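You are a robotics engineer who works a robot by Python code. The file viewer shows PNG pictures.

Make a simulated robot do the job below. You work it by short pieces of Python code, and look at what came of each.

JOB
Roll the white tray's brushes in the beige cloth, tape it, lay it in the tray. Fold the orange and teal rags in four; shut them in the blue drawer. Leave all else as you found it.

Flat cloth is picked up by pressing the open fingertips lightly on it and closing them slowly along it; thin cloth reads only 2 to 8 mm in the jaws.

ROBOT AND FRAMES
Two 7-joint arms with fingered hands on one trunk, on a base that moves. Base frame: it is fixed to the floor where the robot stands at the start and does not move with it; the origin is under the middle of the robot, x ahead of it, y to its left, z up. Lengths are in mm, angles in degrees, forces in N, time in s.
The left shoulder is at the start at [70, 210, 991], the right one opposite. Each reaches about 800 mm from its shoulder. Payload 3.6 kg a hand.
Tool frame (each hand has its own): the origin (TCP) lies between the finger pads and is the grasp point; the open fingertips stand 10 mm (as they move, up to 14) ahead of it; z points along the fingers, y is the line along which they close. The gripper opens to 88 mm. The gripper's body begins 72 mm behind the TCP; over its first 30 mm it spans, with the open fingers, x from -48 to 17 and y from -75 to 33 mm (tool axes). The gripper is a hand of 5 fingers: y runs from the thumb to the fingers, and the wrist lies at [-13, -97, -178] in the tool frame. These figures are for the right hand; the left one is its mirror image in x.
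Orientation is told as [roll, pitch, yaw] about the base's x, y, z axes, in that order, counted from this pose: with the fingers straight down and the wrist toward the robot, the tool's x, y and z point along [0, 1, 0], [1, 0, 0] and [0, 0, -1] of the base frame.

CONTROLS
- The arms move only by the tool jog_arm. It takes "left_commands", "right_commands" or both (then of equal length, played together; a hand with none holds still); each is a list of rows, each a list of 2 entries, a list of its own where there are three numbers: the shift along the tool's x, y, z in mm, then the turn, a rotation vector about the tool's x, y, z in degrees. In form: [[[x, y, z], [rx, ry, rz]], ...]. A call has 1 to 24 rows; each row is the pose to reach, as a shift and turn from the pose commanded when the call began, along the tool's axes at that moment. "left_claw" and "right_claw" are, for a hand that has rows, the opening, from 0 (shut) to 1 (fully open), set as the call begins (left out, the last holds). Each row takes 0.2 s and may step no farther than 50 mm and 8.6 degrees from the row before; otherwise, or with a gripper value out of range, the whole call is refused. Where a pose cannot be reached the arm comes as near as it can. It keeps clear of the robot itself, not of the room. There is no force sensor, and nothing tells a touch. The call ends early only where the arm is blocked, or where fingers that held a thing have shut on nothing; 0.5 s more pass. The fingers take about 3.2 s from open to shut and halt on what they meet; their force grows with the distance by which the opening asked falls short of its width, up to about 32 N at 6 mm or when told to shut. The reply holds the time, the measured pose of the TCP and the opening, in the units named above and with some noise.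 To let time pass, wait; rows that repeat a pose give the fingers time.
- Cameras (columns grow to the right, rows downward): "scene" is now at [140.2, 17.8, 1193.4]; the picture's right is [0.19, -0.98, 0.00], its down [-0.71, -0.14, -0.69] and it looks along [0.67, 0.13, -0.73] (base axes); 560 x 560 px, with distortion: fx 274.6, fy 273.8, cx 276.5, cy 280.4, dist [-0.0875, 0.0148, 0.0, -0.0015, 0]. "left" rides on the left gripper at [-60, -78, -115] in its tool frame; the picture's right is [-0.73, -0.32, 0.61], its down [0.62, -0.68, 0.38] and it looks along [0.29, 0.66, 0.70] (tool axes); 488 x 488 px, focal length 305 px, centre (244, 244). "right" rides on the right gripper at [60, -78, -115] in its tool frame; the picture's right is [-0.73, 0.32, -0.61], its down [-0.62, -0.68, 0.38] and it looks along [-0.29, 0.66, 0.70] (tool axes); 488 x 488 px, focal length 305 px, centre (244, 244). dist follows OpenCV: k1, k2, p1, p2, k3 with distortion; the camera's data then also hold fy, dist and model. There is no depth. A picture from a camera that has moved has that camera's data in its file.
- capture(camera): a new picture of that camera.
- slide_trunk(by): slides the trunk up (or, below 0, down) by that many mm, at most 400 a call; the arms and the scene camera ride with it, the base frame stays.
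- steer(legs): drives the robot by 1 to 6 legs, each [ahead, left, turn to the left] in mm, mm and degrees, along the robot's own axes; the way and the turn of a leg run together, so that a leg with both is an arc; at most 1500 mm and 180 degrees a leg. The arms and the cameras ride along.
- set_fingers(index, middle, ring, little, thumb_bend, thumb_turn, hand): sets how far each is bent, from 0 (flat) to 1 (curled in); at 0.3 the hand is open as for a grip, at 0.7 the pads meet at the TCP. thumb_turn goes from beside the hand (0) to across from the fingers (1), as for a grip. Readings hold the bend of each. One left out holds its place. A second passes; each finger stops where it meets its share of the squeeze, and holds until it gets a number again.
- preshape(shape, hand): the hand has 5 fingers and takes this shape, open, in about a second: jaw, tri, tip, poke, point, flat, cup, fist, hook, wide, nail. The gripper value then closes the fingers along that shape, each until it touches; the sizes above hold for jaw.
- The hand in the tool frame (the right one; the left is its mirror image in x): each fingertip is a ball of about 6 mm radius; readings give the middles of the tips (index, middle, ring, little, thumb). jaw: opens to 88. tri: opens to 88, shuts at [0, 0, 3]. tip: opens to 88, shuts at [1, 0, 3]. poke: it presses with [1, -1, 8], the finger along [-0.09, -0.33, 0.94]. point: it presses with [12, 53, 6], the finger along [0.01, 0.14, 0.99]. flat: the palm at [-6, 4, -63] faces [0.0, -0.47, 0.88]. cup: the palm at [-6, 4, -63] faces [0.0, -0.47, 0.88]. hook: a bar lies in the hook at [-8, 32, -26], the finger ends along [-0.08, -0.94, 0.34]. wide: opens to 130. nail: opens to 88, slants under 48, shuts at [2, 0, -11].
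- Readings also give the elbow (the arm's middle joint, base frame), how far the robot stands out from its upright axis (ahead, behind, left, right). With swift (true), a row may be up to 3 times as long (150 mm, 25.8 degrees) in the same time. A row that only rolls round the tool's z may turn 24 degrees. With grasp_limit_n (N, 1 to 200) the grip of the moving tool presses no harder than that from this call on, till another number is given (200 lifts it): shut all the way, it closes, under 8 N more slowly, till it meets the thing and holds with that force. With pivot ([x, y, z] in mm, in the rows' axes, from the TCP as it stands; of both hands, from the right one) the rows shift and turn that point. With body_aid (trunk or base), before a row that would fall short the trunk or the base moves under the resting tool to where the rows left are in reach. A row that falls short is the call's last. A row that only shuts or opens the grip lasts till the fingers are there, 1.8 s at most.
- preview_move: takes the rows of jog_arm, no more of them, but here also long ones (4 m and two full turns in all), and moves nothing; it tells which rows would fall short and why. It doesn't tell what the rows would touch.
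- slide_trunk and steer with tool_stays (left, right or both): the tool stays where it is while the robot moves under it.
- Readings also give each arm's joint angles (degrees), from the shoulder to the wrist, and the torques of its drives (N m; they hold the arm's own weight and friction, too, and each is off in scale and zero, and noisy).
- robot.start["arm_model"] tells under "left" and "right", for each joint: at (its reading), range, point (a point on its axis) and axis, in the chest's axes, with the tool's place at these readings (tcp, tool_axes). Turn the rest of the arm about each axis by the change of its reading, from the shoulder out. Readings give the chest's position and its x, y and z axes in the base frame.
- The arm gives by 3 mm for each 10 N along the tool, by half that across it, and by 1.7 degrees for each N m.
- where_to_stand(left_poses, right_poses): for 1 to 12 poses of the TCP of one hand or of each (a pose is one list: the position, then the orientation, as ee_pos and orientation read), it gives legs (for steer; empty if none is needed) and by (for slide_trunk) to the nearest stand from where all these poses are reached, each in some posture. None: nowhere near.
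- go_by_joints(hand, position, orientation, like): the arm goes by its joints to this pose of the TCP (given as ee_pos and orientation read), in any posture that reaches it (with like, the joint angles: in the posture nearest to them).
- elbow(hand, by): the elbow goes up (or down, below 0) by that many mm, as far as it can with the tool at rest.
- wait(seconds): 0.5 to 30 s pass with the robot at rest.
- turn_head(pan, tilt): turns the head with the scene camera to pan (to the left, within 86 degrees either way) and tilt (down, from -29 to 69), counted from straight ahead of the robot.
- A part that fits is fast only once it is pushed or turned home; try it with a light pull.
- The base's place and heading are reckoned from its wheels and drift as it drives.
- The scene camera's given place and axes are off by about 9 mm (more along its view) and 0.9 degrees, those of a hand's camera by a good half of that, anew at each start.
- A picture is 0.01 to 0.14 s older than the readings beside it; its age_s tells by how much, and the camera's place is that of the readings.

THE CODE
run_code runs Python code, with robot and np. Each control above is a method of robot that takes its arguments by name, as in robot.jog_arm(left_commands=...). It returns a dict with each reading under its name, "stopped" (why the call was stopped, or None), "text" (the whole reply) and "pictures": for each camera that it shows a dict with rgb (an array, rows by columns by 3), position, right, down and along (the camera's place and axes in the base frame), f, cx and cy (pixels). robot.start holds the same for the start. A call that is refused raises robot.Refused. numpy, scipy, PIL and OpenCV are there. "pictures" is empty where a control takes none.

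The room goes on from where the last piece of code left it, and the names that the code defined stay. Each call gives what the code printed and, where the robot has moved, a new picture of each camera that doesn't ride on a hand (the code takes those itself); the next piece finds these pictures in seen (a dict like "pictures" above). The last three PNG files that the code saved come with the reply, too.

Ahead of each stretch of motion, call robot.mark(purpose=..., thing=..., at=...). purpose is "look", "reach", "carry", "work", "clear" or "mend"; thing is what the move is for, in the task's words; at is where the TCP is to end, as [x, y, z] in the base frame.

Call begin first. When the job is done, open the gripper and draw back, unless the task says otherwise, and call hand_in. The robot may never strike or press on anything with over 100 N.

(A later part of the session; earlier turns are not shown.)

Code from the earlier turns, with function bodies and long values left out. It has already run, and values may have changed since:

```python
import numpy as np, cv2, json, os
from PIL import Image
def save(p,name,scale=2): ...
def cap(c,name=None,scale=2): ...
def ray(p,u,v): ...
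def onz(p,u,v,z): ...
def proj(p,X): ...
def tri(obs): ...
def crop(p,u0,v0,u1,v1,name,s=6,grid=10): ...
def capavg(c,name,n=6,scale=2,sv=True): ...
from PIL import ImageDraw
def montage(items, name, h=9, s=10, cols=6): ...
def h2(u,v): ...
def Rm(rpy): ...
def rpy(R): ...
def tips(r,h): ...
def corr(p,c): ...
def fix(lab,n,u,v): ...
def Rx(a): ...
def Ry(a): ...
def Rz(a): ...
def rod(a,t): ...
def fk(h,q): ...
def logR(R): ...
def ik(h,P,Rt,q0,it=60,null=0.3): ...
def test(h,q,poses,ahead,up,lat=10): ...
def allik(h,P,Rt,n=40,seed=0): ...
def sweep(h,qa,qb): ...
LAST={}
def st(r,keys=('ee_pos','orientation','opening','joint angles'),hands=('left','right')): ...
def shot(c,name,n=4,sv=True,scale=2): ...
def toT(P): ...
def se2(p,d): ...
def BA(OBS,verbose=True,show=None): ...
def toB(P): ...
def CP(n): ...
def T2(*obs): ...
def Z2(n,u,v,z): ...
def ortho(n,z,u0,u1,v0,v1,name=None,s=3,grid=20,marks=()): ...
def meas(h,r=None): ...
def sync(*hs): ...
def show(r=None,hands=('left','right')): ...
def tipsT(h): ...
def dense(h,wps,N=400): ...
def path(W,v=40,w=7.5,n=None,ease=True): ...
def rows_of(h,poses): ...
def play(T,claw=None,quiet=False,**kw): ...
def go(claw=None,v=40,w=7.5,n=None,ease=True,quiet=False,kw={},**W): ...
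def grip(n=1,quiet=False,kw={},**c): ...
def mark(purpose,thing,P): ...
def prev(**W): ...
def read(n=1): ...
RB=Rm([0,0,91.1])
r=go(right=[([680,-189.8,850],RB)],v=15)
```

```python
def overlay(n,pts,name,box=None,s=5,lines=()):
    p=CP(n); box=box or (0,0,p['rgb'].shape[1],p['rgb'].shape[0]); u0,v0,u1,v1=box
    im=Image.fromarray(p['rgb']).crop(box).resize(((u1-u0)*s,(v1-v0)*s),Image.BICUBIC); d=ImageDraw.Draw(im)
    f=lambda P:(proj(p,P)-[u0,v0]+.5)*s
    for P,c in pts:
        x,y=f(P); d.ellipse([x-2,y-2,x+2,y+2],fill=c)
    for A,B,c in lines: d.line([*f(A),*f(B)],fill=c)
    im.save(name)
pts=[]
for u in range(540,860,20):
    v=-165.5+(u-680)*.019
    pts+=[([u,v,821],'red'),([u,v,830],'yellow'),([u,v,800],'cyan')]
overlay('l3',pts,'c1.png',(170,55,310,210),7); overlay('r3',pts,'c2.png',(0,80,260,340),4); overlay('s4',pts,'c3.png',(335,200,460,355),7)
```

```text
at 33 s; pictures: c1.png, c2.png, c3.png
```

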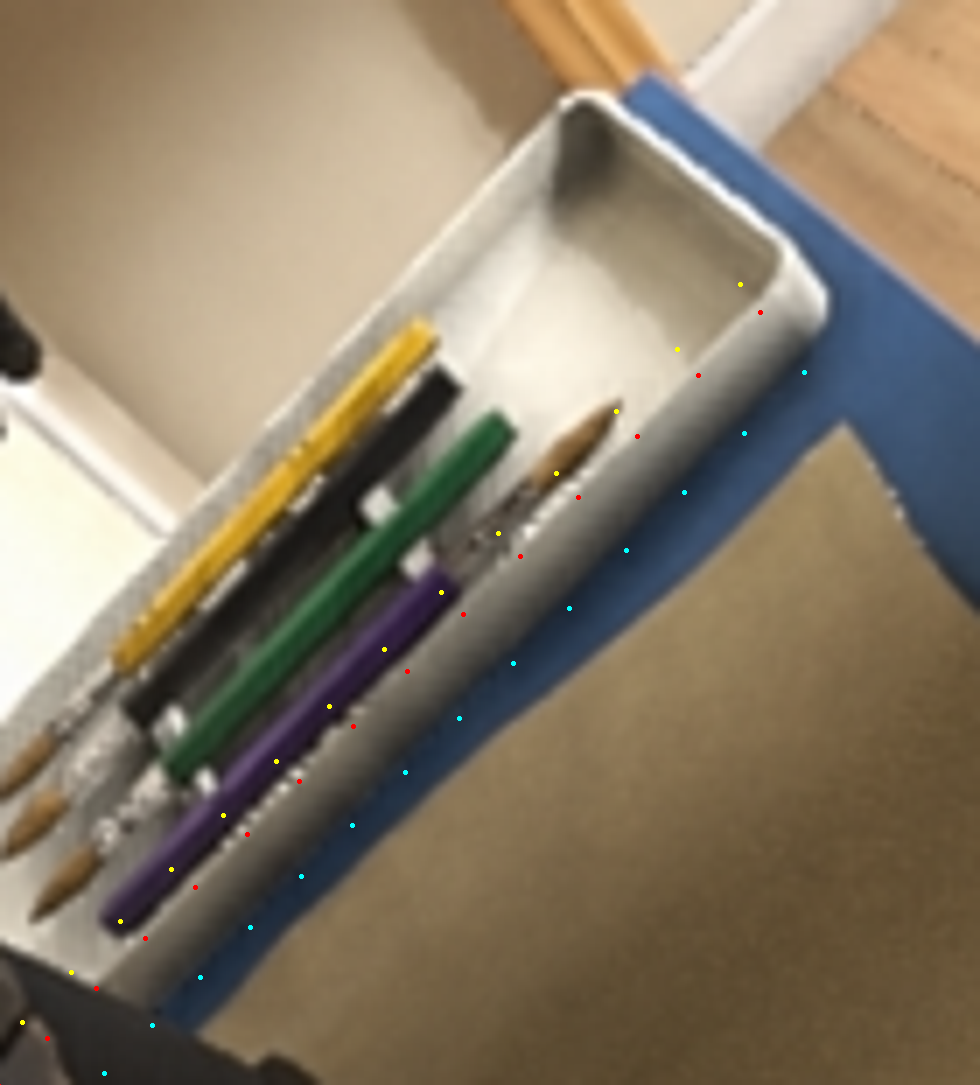

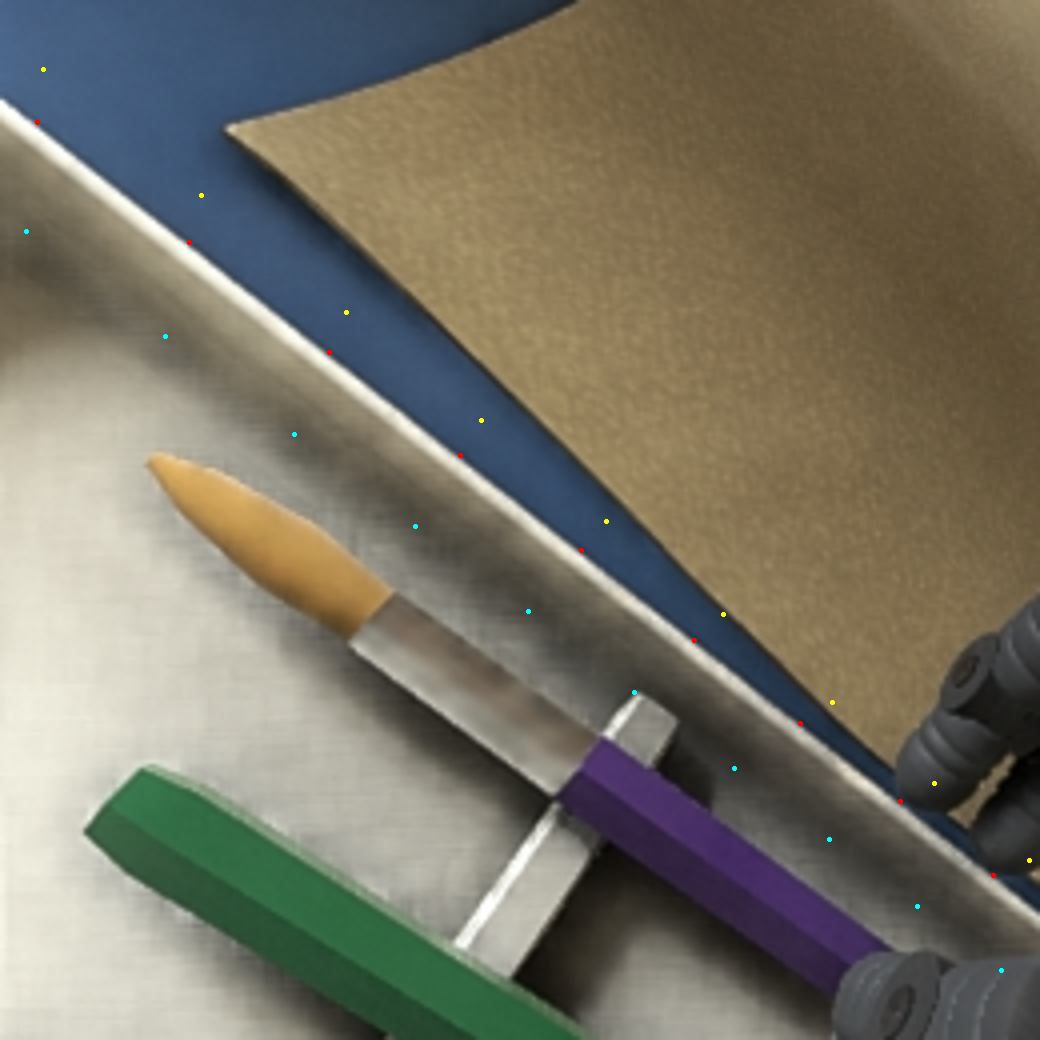

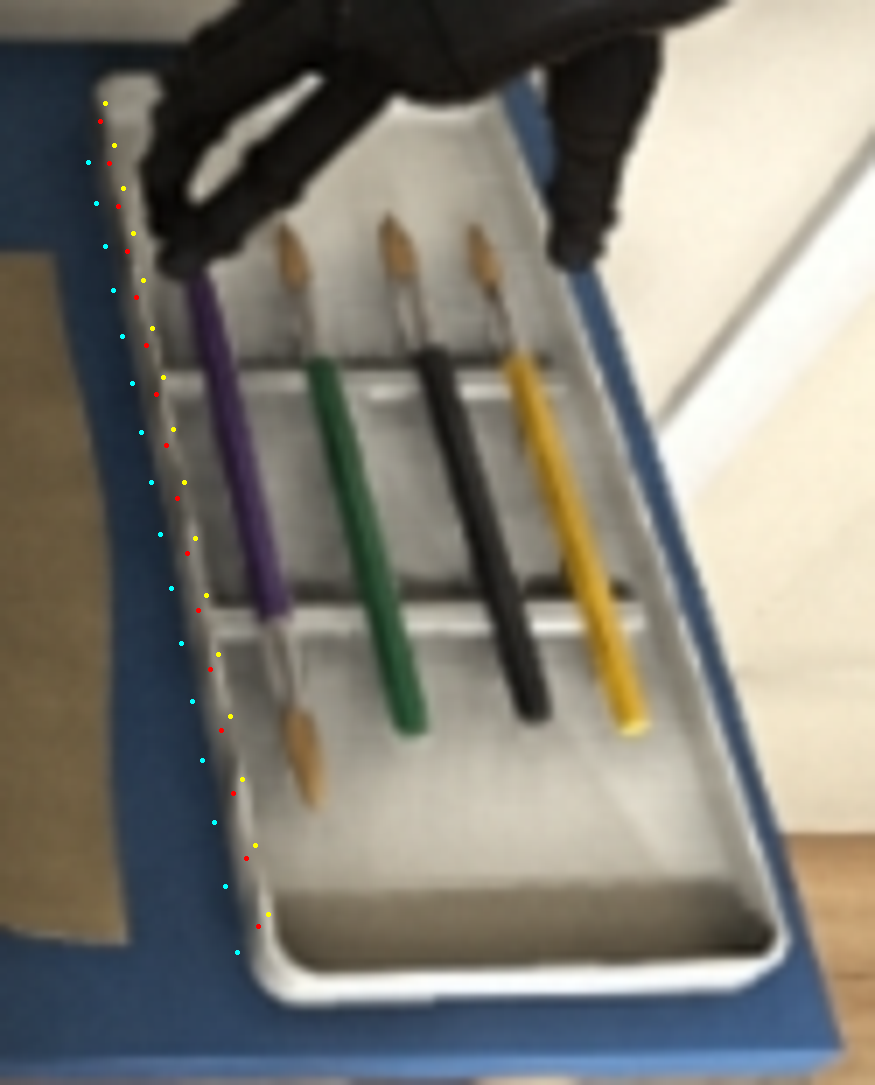

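```python
mark('reach','green brush',[688,-224,818.5])
r=go(right=[([688,-224.3,838],RB)],claw={'right':20},v=20,n=5,kw=dict(grasp_limit_n=200))
r=go(right=[([688,-224.0,818.5],RB)],v=10); print(r['right_fingertips'])
assert meas('right')[0][2]<820
r=grip(right=0,kw=dict(grasp_limit_n=6)); print(r['right_fingertips'])
```

```text
t 34.6 stopped None
  right [ 688.3 -223.9  837.6] [-0.  -0.1 91. ] open 18.5 err [ 0.3  0.4 -0.4] q [ 60  62 -73  97 109 -64 -67]
t 35.9 stopped None
  right [ 688.4 -224.   818. ] [-0.  -0.1 91. ] open 19.1 err [ 0.4 -0.  -0.5] q [ 58  61 -73  95 109 -63 -69]
[[7.1, 14.6, 2.9], [-7.0, 15.2, 2.9], [-20.5, -5.7, -47.5], [-31.1, -7.2, -51.7], [0.5, -17.0, 3.8]]
t 37.3 stopped None
  right [ 687.9 -224.1  818.6] [ 0.  0. 91.] open 8.8 err [-0.1 -0.1  0.1] q [ 58  61 -73  95 109 -63 -69]
[[6.9, 11.2, 2.9], [-7.5, 11.4, 3.5], [-19.7, -5.6, -50.1], [-29.3, -6.9, -55.6], [-0.1, -10.0, 2.7]]
at 37 s; pictures: scene
```

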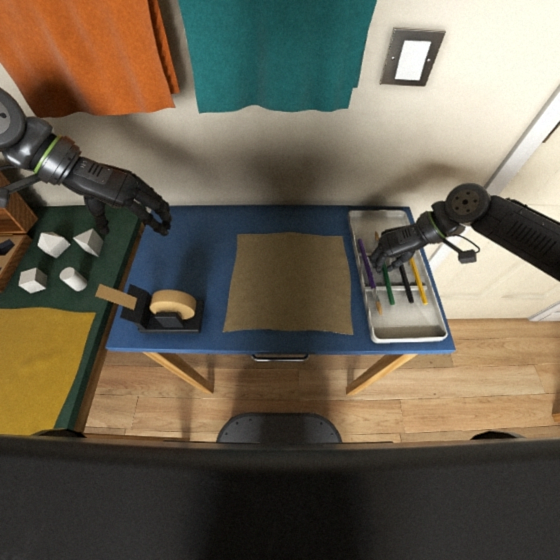

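```python
RC=Rm([0,0,88.3])
mark('carry','green brush',[659,-22,812.5])
r=go(right=[([688,-224,842],RB),([680,-180,862],RB),([663,-55,855],RC),([659,-22,828],RC)],v=30); print(r['right_fingertips'])
shot('right','r5'); shot('left','l5'); shot('scene','s6',sv=False)
ortho('s6',825,520,860,-160,140,'c1.png')
```

```text
t 40.0 stopped None
  right [659.3 -21.3 828. ] [ 0.   0.2 88.3] open 9.2 err [0.3 0.7 0. ] q [ 64  40 -82 107  84 -54 -28]
[[6.9, 11.2, 2.9], [-7.5, 11.4, 3.5], [-21.1, -4.9, -54.4], [-30.5, -5.1, -59.2], [-0.1, -10.0, 2.7]]
at 40 s; pictures: scene, r5.png, l5.png, c1.png
```

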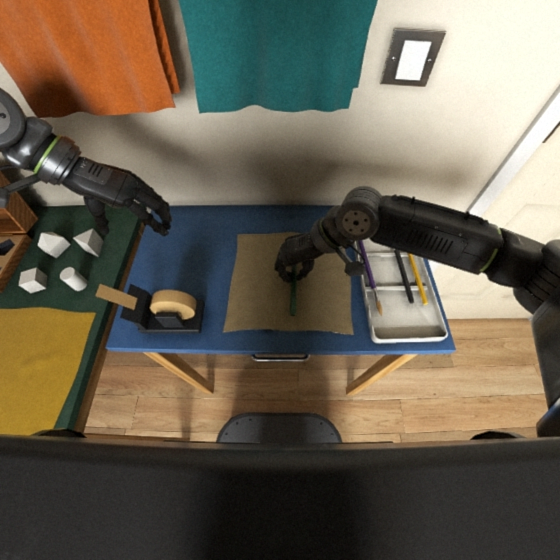

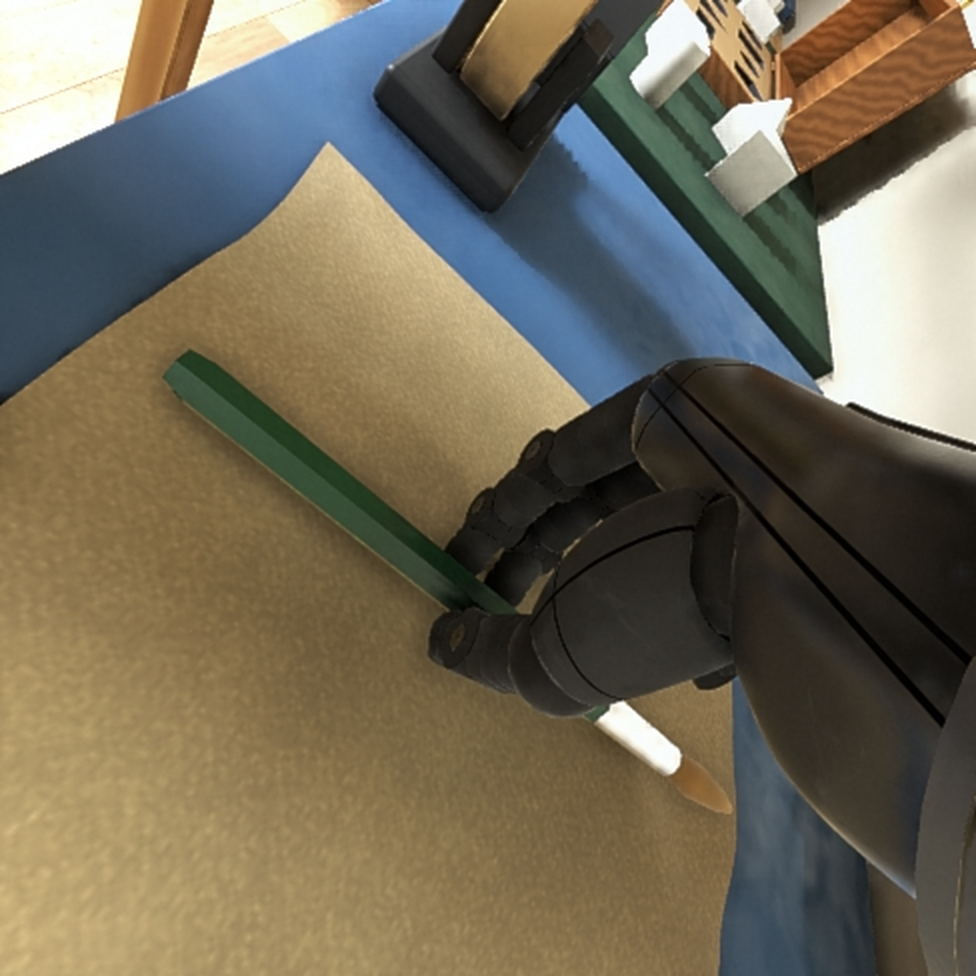

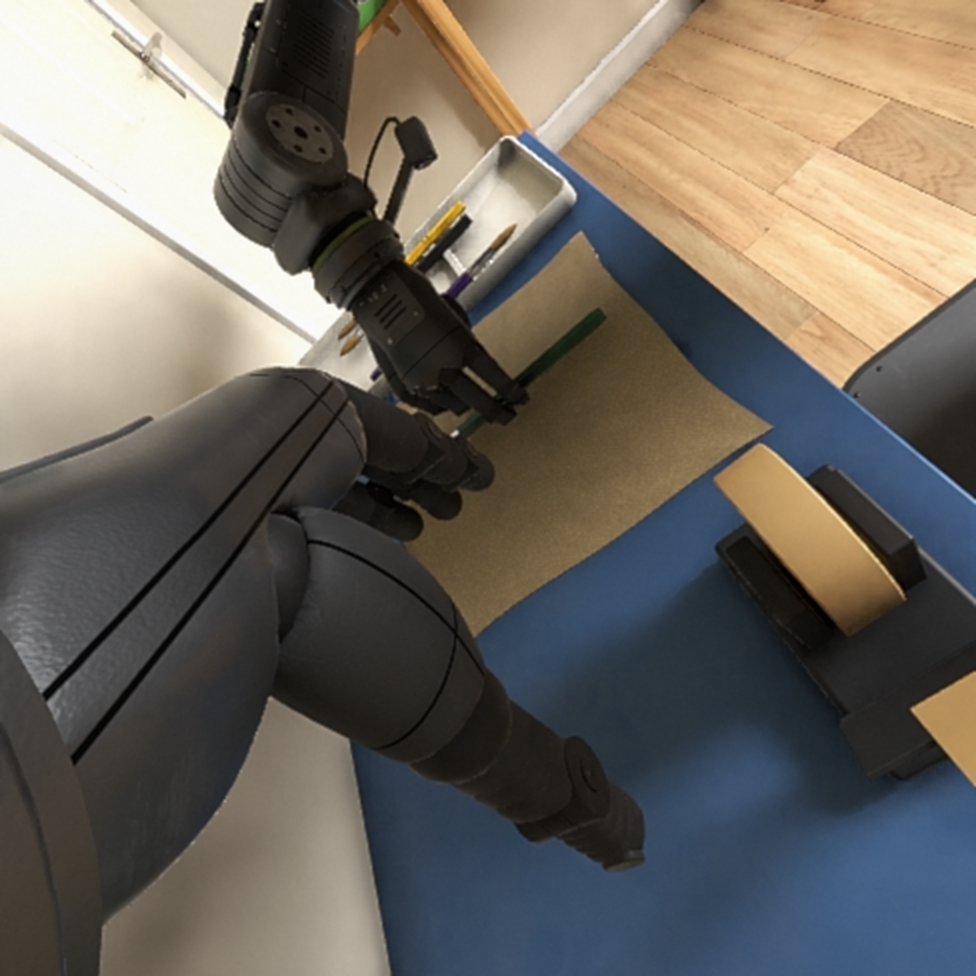

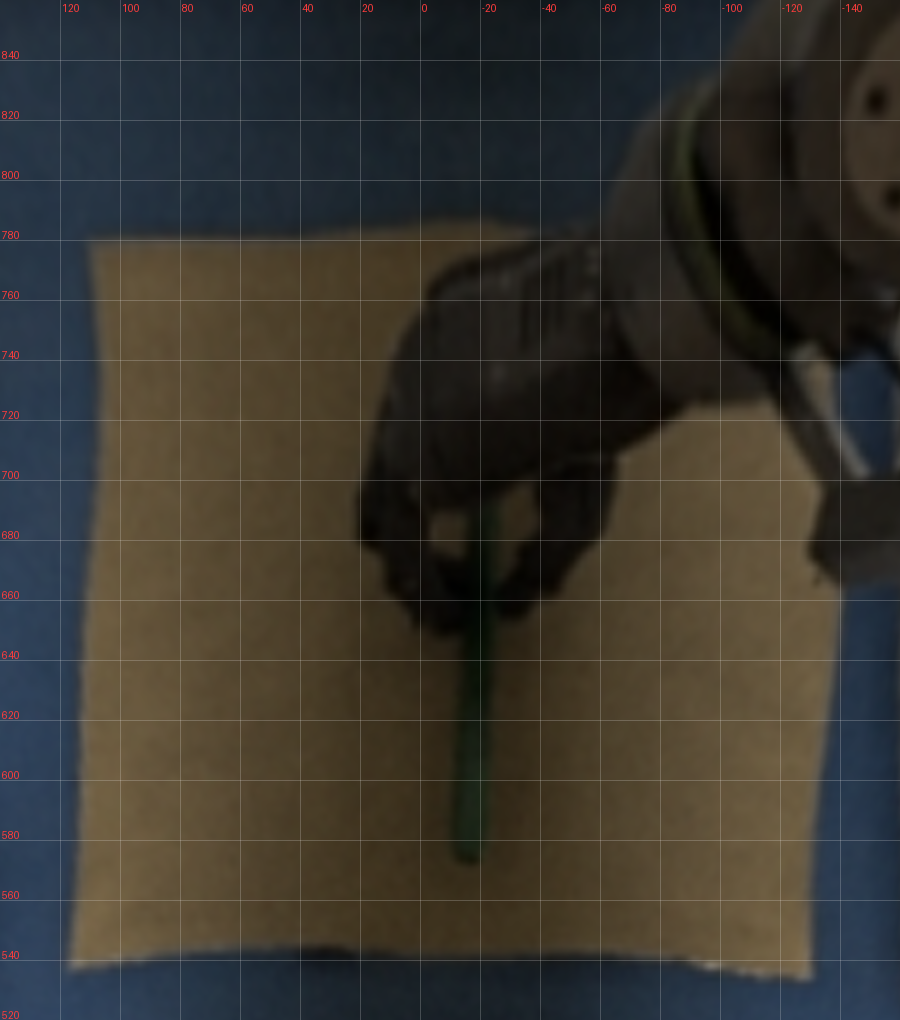

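```python
r=go(right=[([665,-22,812.5],RC)],v=10)
mark('clear','green brush',[665,-25,840])
r=grip(right=19,kw=dict(grasp_limit_n=200))
mark('reach','black brush',[692,-260,818.5])
r=go(right=[([665,-22,835],RC),([670,-70,858],RC),([688,-225,858],RB),([692,-260,838],RB)],v=40)
shot('right','r6',sv=False); shot('scene','s7',sv=False)
ortho('r6',816,580,820,-330,-160,'c1.png',s=4,grid=10); ortho('s7',808,520,860,-160,140,'c2.png')
```

```text
t 41.2 stopped None
  right [664.9 -21.6 812.4] [ 0.1  0.2 88.3] open 9.7 err [-0.1  0.4 -0.1] q [ 62  39 -82 104  84 -53 -30]
t 42.8 stopped None
  right [665.2 -21.6 812.5] [ 0.   0.2 88.3] open 18.5 err [0.2 0.4 0. ] q [ 62  39 -82 104  84 -53 -30]
t 45.1 stopped None
  right [ 691.4 -260.2  837.6] [-0.2 -0.1 91.1] open 18.5 err [-0.6 -0.2 -0.4] q [ 58  64 -70  93 112 -67 -74]
at 45 s; pictures: scene, c1.png, c2.png
```

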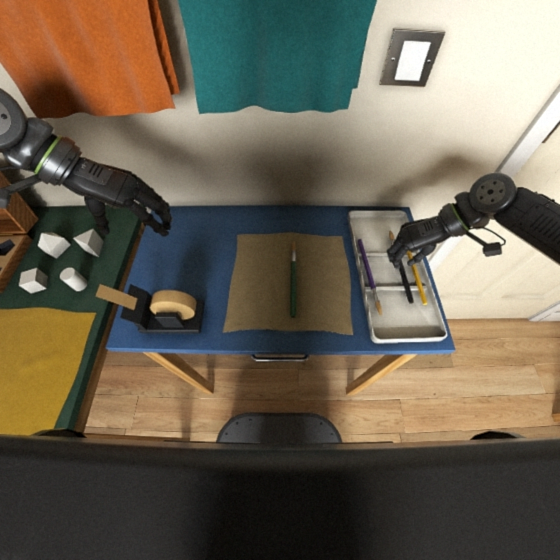

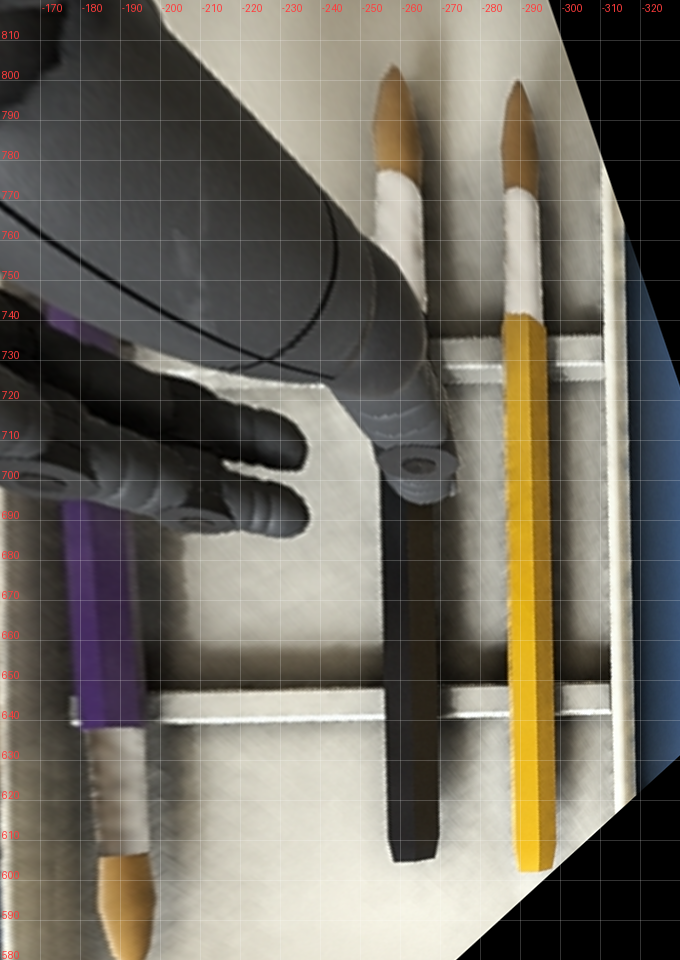

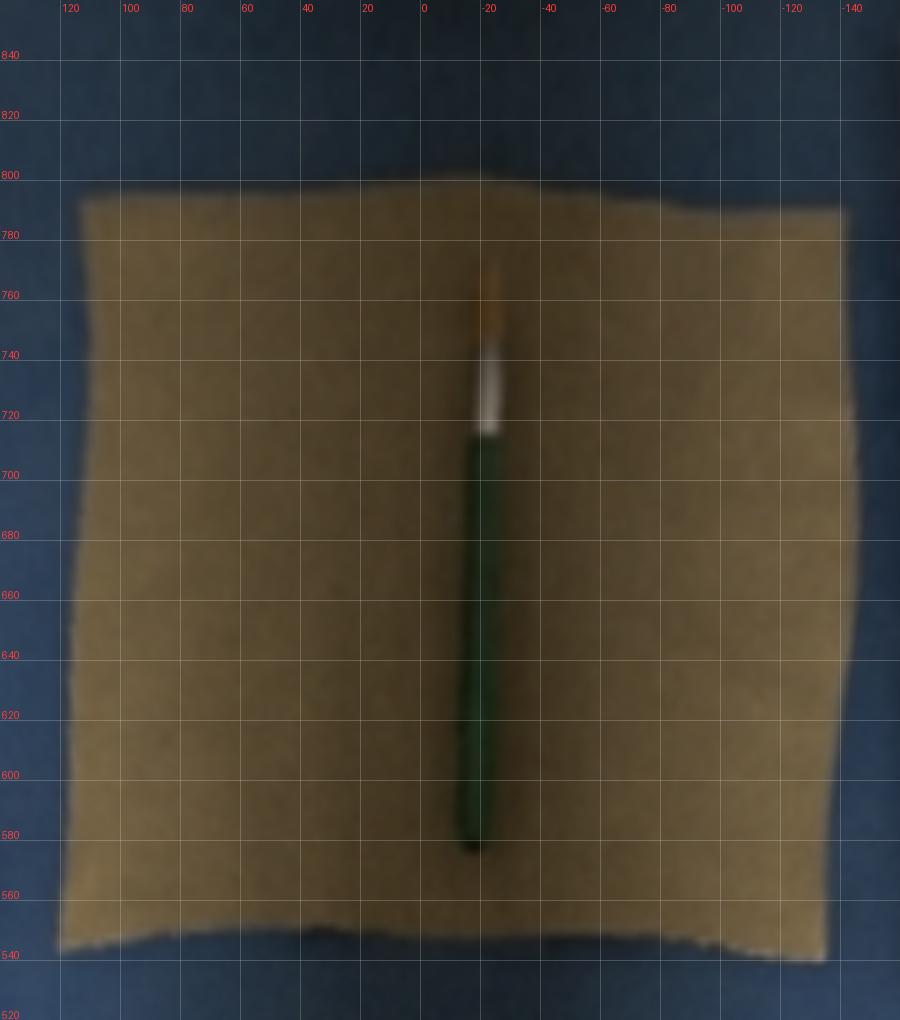

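```python
r=go(right=[([692,-260.0,818.5],RB)],v=10)
assert meas('right')[0][2]<820
r=grip(right=0,kw=dict(grasp_limit_n=6)); print(r['right_fingertips'])
assert r['right_opening']>7
mark('carry','black brush',[665,-49,813])
r=go(right=[([692,-260,842],RB),([684,-215,862],RB),([668,-80,855],RC),([665,-49.5,830],RC)],v=35,quiet=True)
r=go(right=[([665,-49.3,813],RC)],v=10)
mark('clear','black brush',[665,-52,840])
r=grip(right=17.5,kw=dict(grasp_limit_n=200))
RP=Rx(14)@Rm([0,0,92.6])
mark('reach','purple brush',[682,-192,819])
r=go(right=[([665,-49.5,835],RC),([669,-85,856],RC),([680,-175,856],RP),([682,-193,840],RP)],v=35,claw={'right':20})
print(tipsT('right'))
shot('right','r7',sv=False); shot('scene','s8',sv=False)
ortho('r7',817,560,820,-260,-130,'c1.png',s=4,grid=10); ortho('s8',808,520,860,-160,140,'c2.png')
```

```text
t 46.3 stopped None
  right [ 692.  -259.7  818.6] [-0.1 -0.1 91.1] open 18.5 err [0.  0.3 0.1] q [ 57  63 -71  91 111 -66 -75]
t 47.7 stopped None
  right [ 692.  -259.9  818.5] [-0.2 -0.1 91.1] open 9.2 err [0.  0.1 0. ] q [ 57  63 -71  91 111 -66 -75]
[[7.6, 9.7, 3.5], [-8.0, 9.8, 3.4], [-21.6, -6.1, -51.1], [-30.0, -6.7, -56.4], [-0.4, -11.5, 1.8]]
t 51.6 stopped None
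  right [664.6 -49.3 812.6] [ 0.1  0.1 88.5] open 9.0 err [-0.4  0.  -0.4] q [ 61  43 -80 105  87 -53 -34]
t 52.7 stopped None
  right [664.7 -49.2 812.7] [ 0.1  0.1 88.5] open 15.3 err [-0.3  0.1 -0.3] q [ 61  43 -80 105  87 -53 -34]
t 54.8 stopped None
  right [ 682.2 -192.7  839.9] [ -0.4 -14.2  92.6] open 19.6 err [ 0.2  0.3 -0.1] q [ 52  61 -66  94 122 -62 -78]
[[ 674.8 -177.   840.3]
 [ 687.7 -176.4  840.8]
 [ 703.6 -209.   884.4]
 [ 714.1 -211.   888.2]
 [ 683.6 -208.2  832.9]]
at 55 s; pictures: scene, c1.png, c2.png
```

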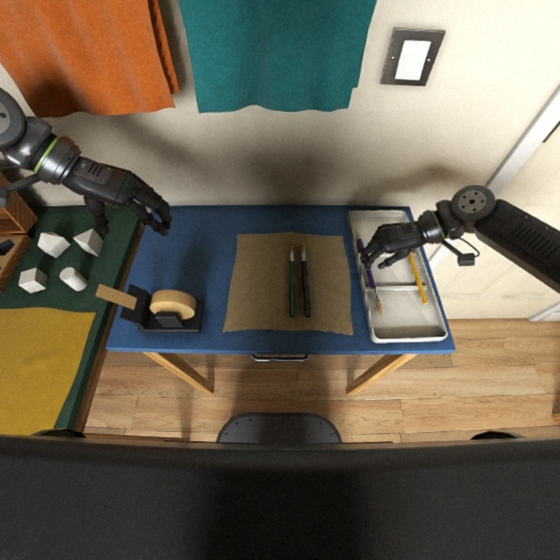

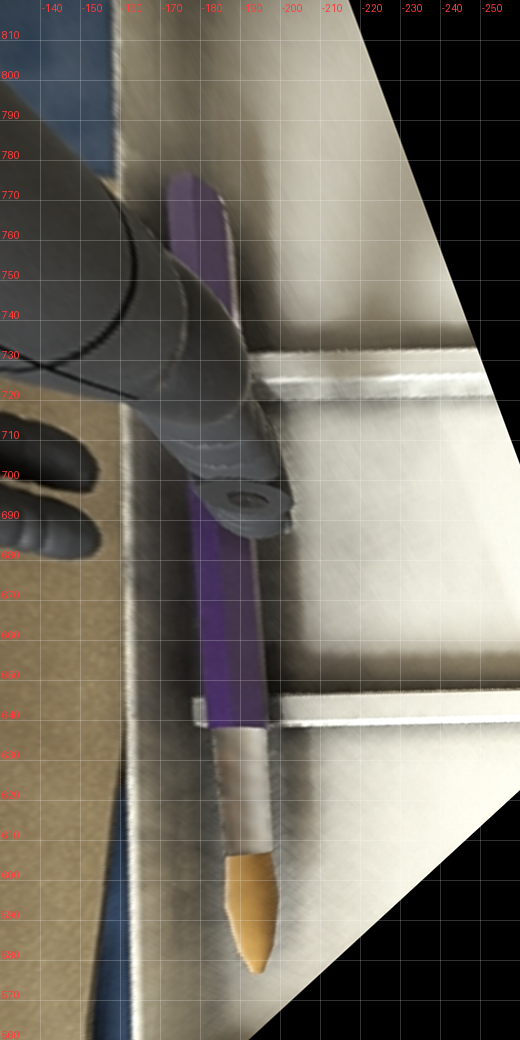

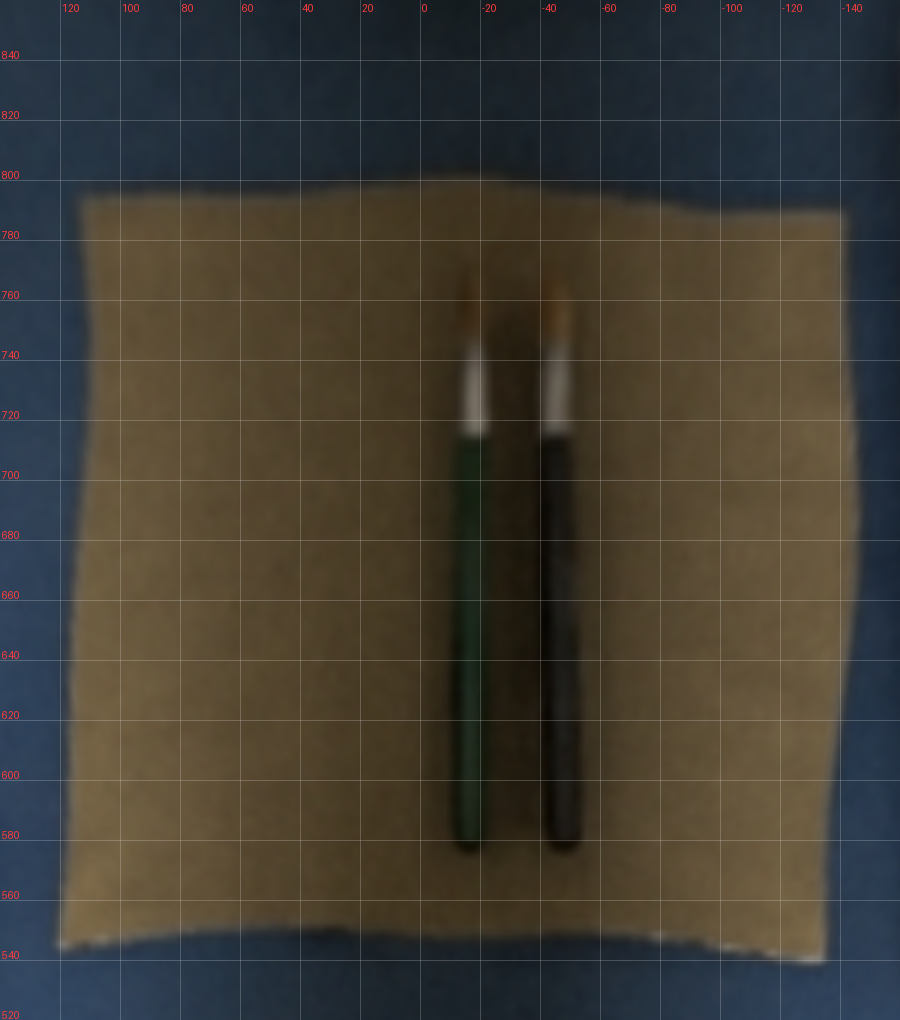

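```python
shot('left','l6',sv=False)
pts=[]
for u in range(540,860,20):
    v=-167.5+(u-680)*.019
    pts+=[([u,v,823],'red')]
for t in np.linspace(0,1,6): pts+=[(np.array([577,-194.5,817])*(1-t)+t*np.array([776,-179.5,817]),'cyan')]
overlay('l6',pts,'c1.png',(170,55,310,210),7); overlay('r7',pts,'c2.png',(0,100,400,460),3); overlay('s8',pts,'c3.png',(335,200,460,355),7)
```

```text
at 55 s; pictures: c1.png, c2.png, c3.png
```

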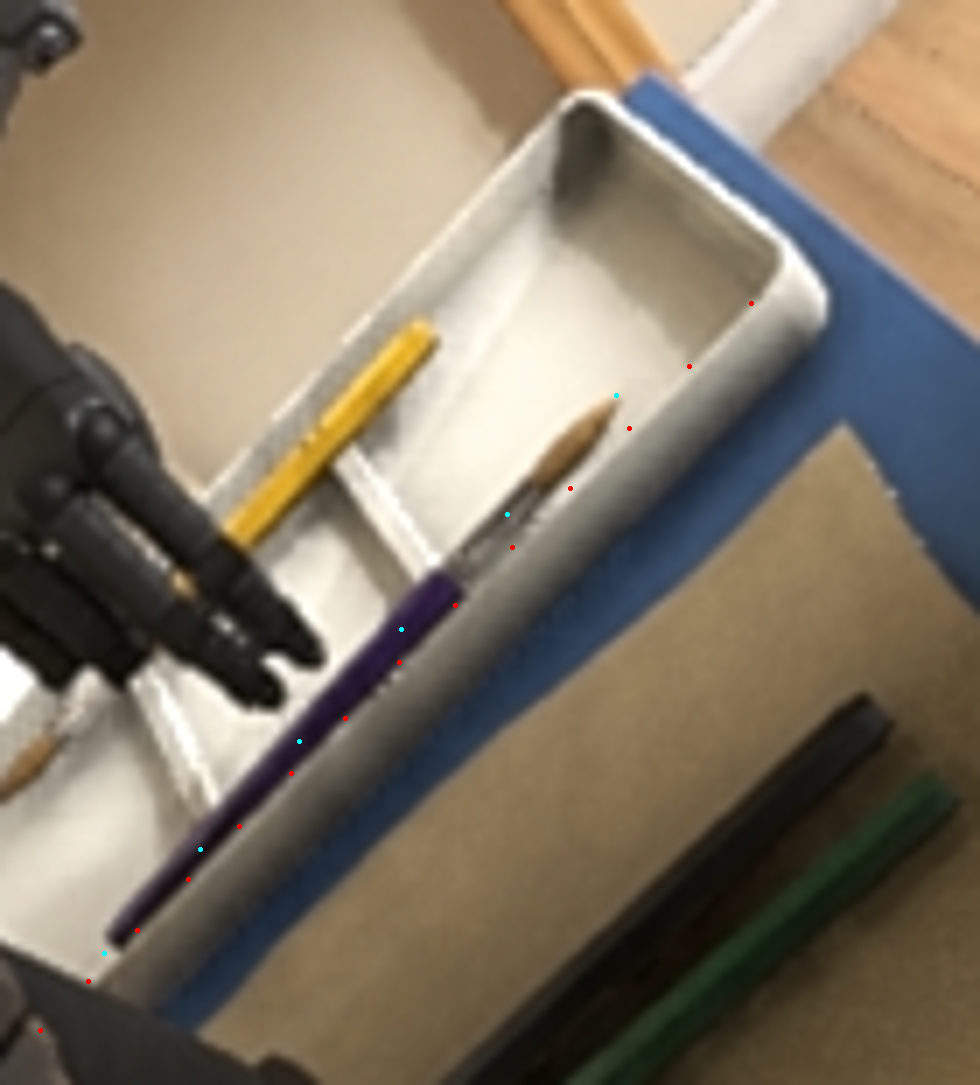

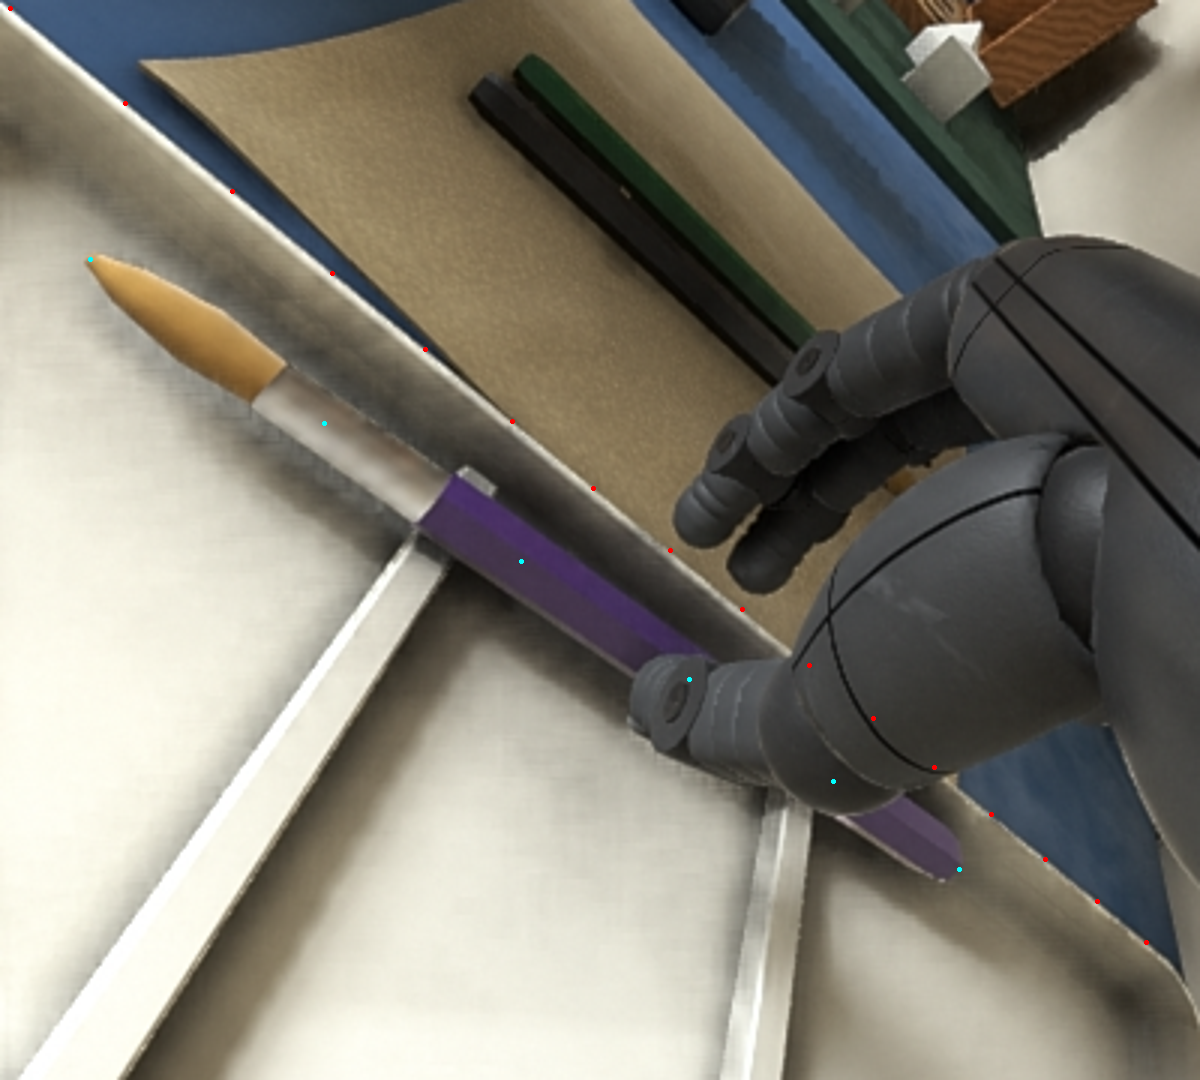

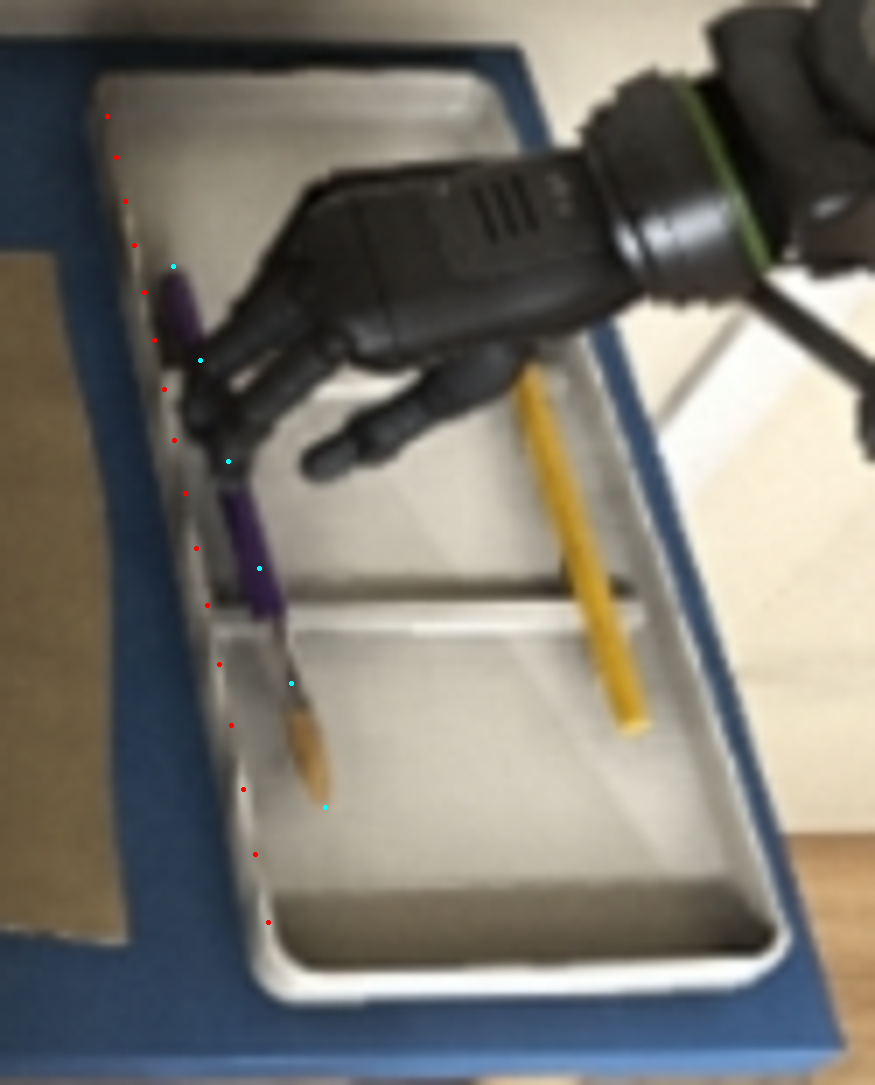

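```python
r=go(right=[([682,-193.3,826.5],RP),([682,-196.5,821.5],RP),([682,-202,819],RP)],v=6)
r=grip(right=0,kw=dict(grasp_limit_n=6)); print(r['right_fingertips'])
shot('right','r8')
```

```text
t 56.4 stopped None
  right [ 682.  -201.5  818.8] [ -0.4 -14.1  92.6] open 19.6 err [ 0.   0.5 -0.2] q [ 51  60 -68  91 123 -61 -83]
t 57.8 stopped None
  right [ 682.1 -201.7  818.7] [ -0.4 -14.1  92.6] open 7.4 err [ 0.1  0.3 -0.3] q [ 51  60 -68  91 123 -61 -83]
[[7.6, 10.3, 3.0], [-7.3, 9.3, 3.7], [-20.5, -5.8, -50.0], [-30.1, -7.1, -55.3], [0.2, -9.5, 1.8]]
at 58 s; pictures: scene, r8.png
```

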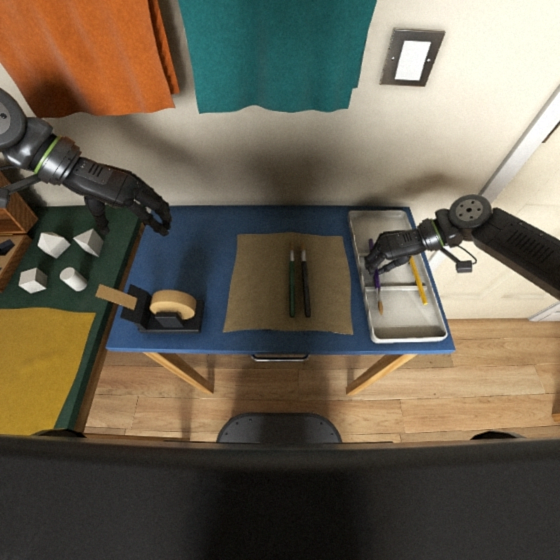

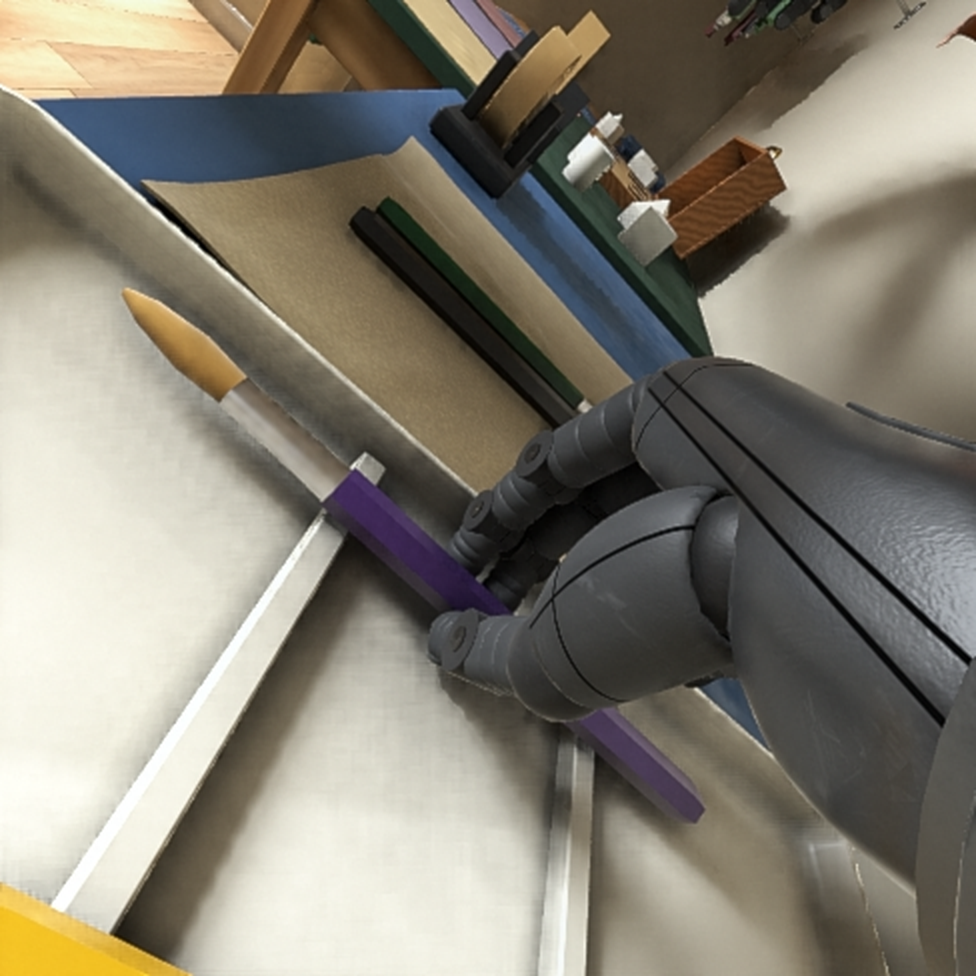

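```python
print(Z2('r8',123,290,817),Z2('r8',700,815,816))
mark('carry','purple brush',[683,-32.7,823])
RD=Rm([0,0,90])
r=go(right=[([682,-202,843],RP),([682,-165,862],Rx(8)@RD),([683,-62,856],RD),([683,-32.7,835],RD)],v=35); print(r['right_fingertips'])
shot('right','r9'); shot('scene','s9',sv=False)
ortho('s9',832,520,860,-160,140,'c2.png'); ortho('r9',832,560,820,-90,30,'c1.png',s=4,grid=10)
```

```text
[ 576.  -193.4  817. ] [ 777.8 -204.8  816. ]
t 59.9 stopped None
  right [683.5 -32.2 835.2] [-0.1 -0.1 90.1] open 7.2 err [0.5 0.5 0.2] q [ 65  39 -80 101  90 -56 -36]
[[7.6, 10.3, 3.0], [-7.1, 8.8, 2.8], [-20.6, -4.0, -55.2], [-30.1, -5.4, -58.6], [0.2, -9.5, 1.8]]
at 60 s; pictures: scene, r9.png, c2.png, c1.png
```

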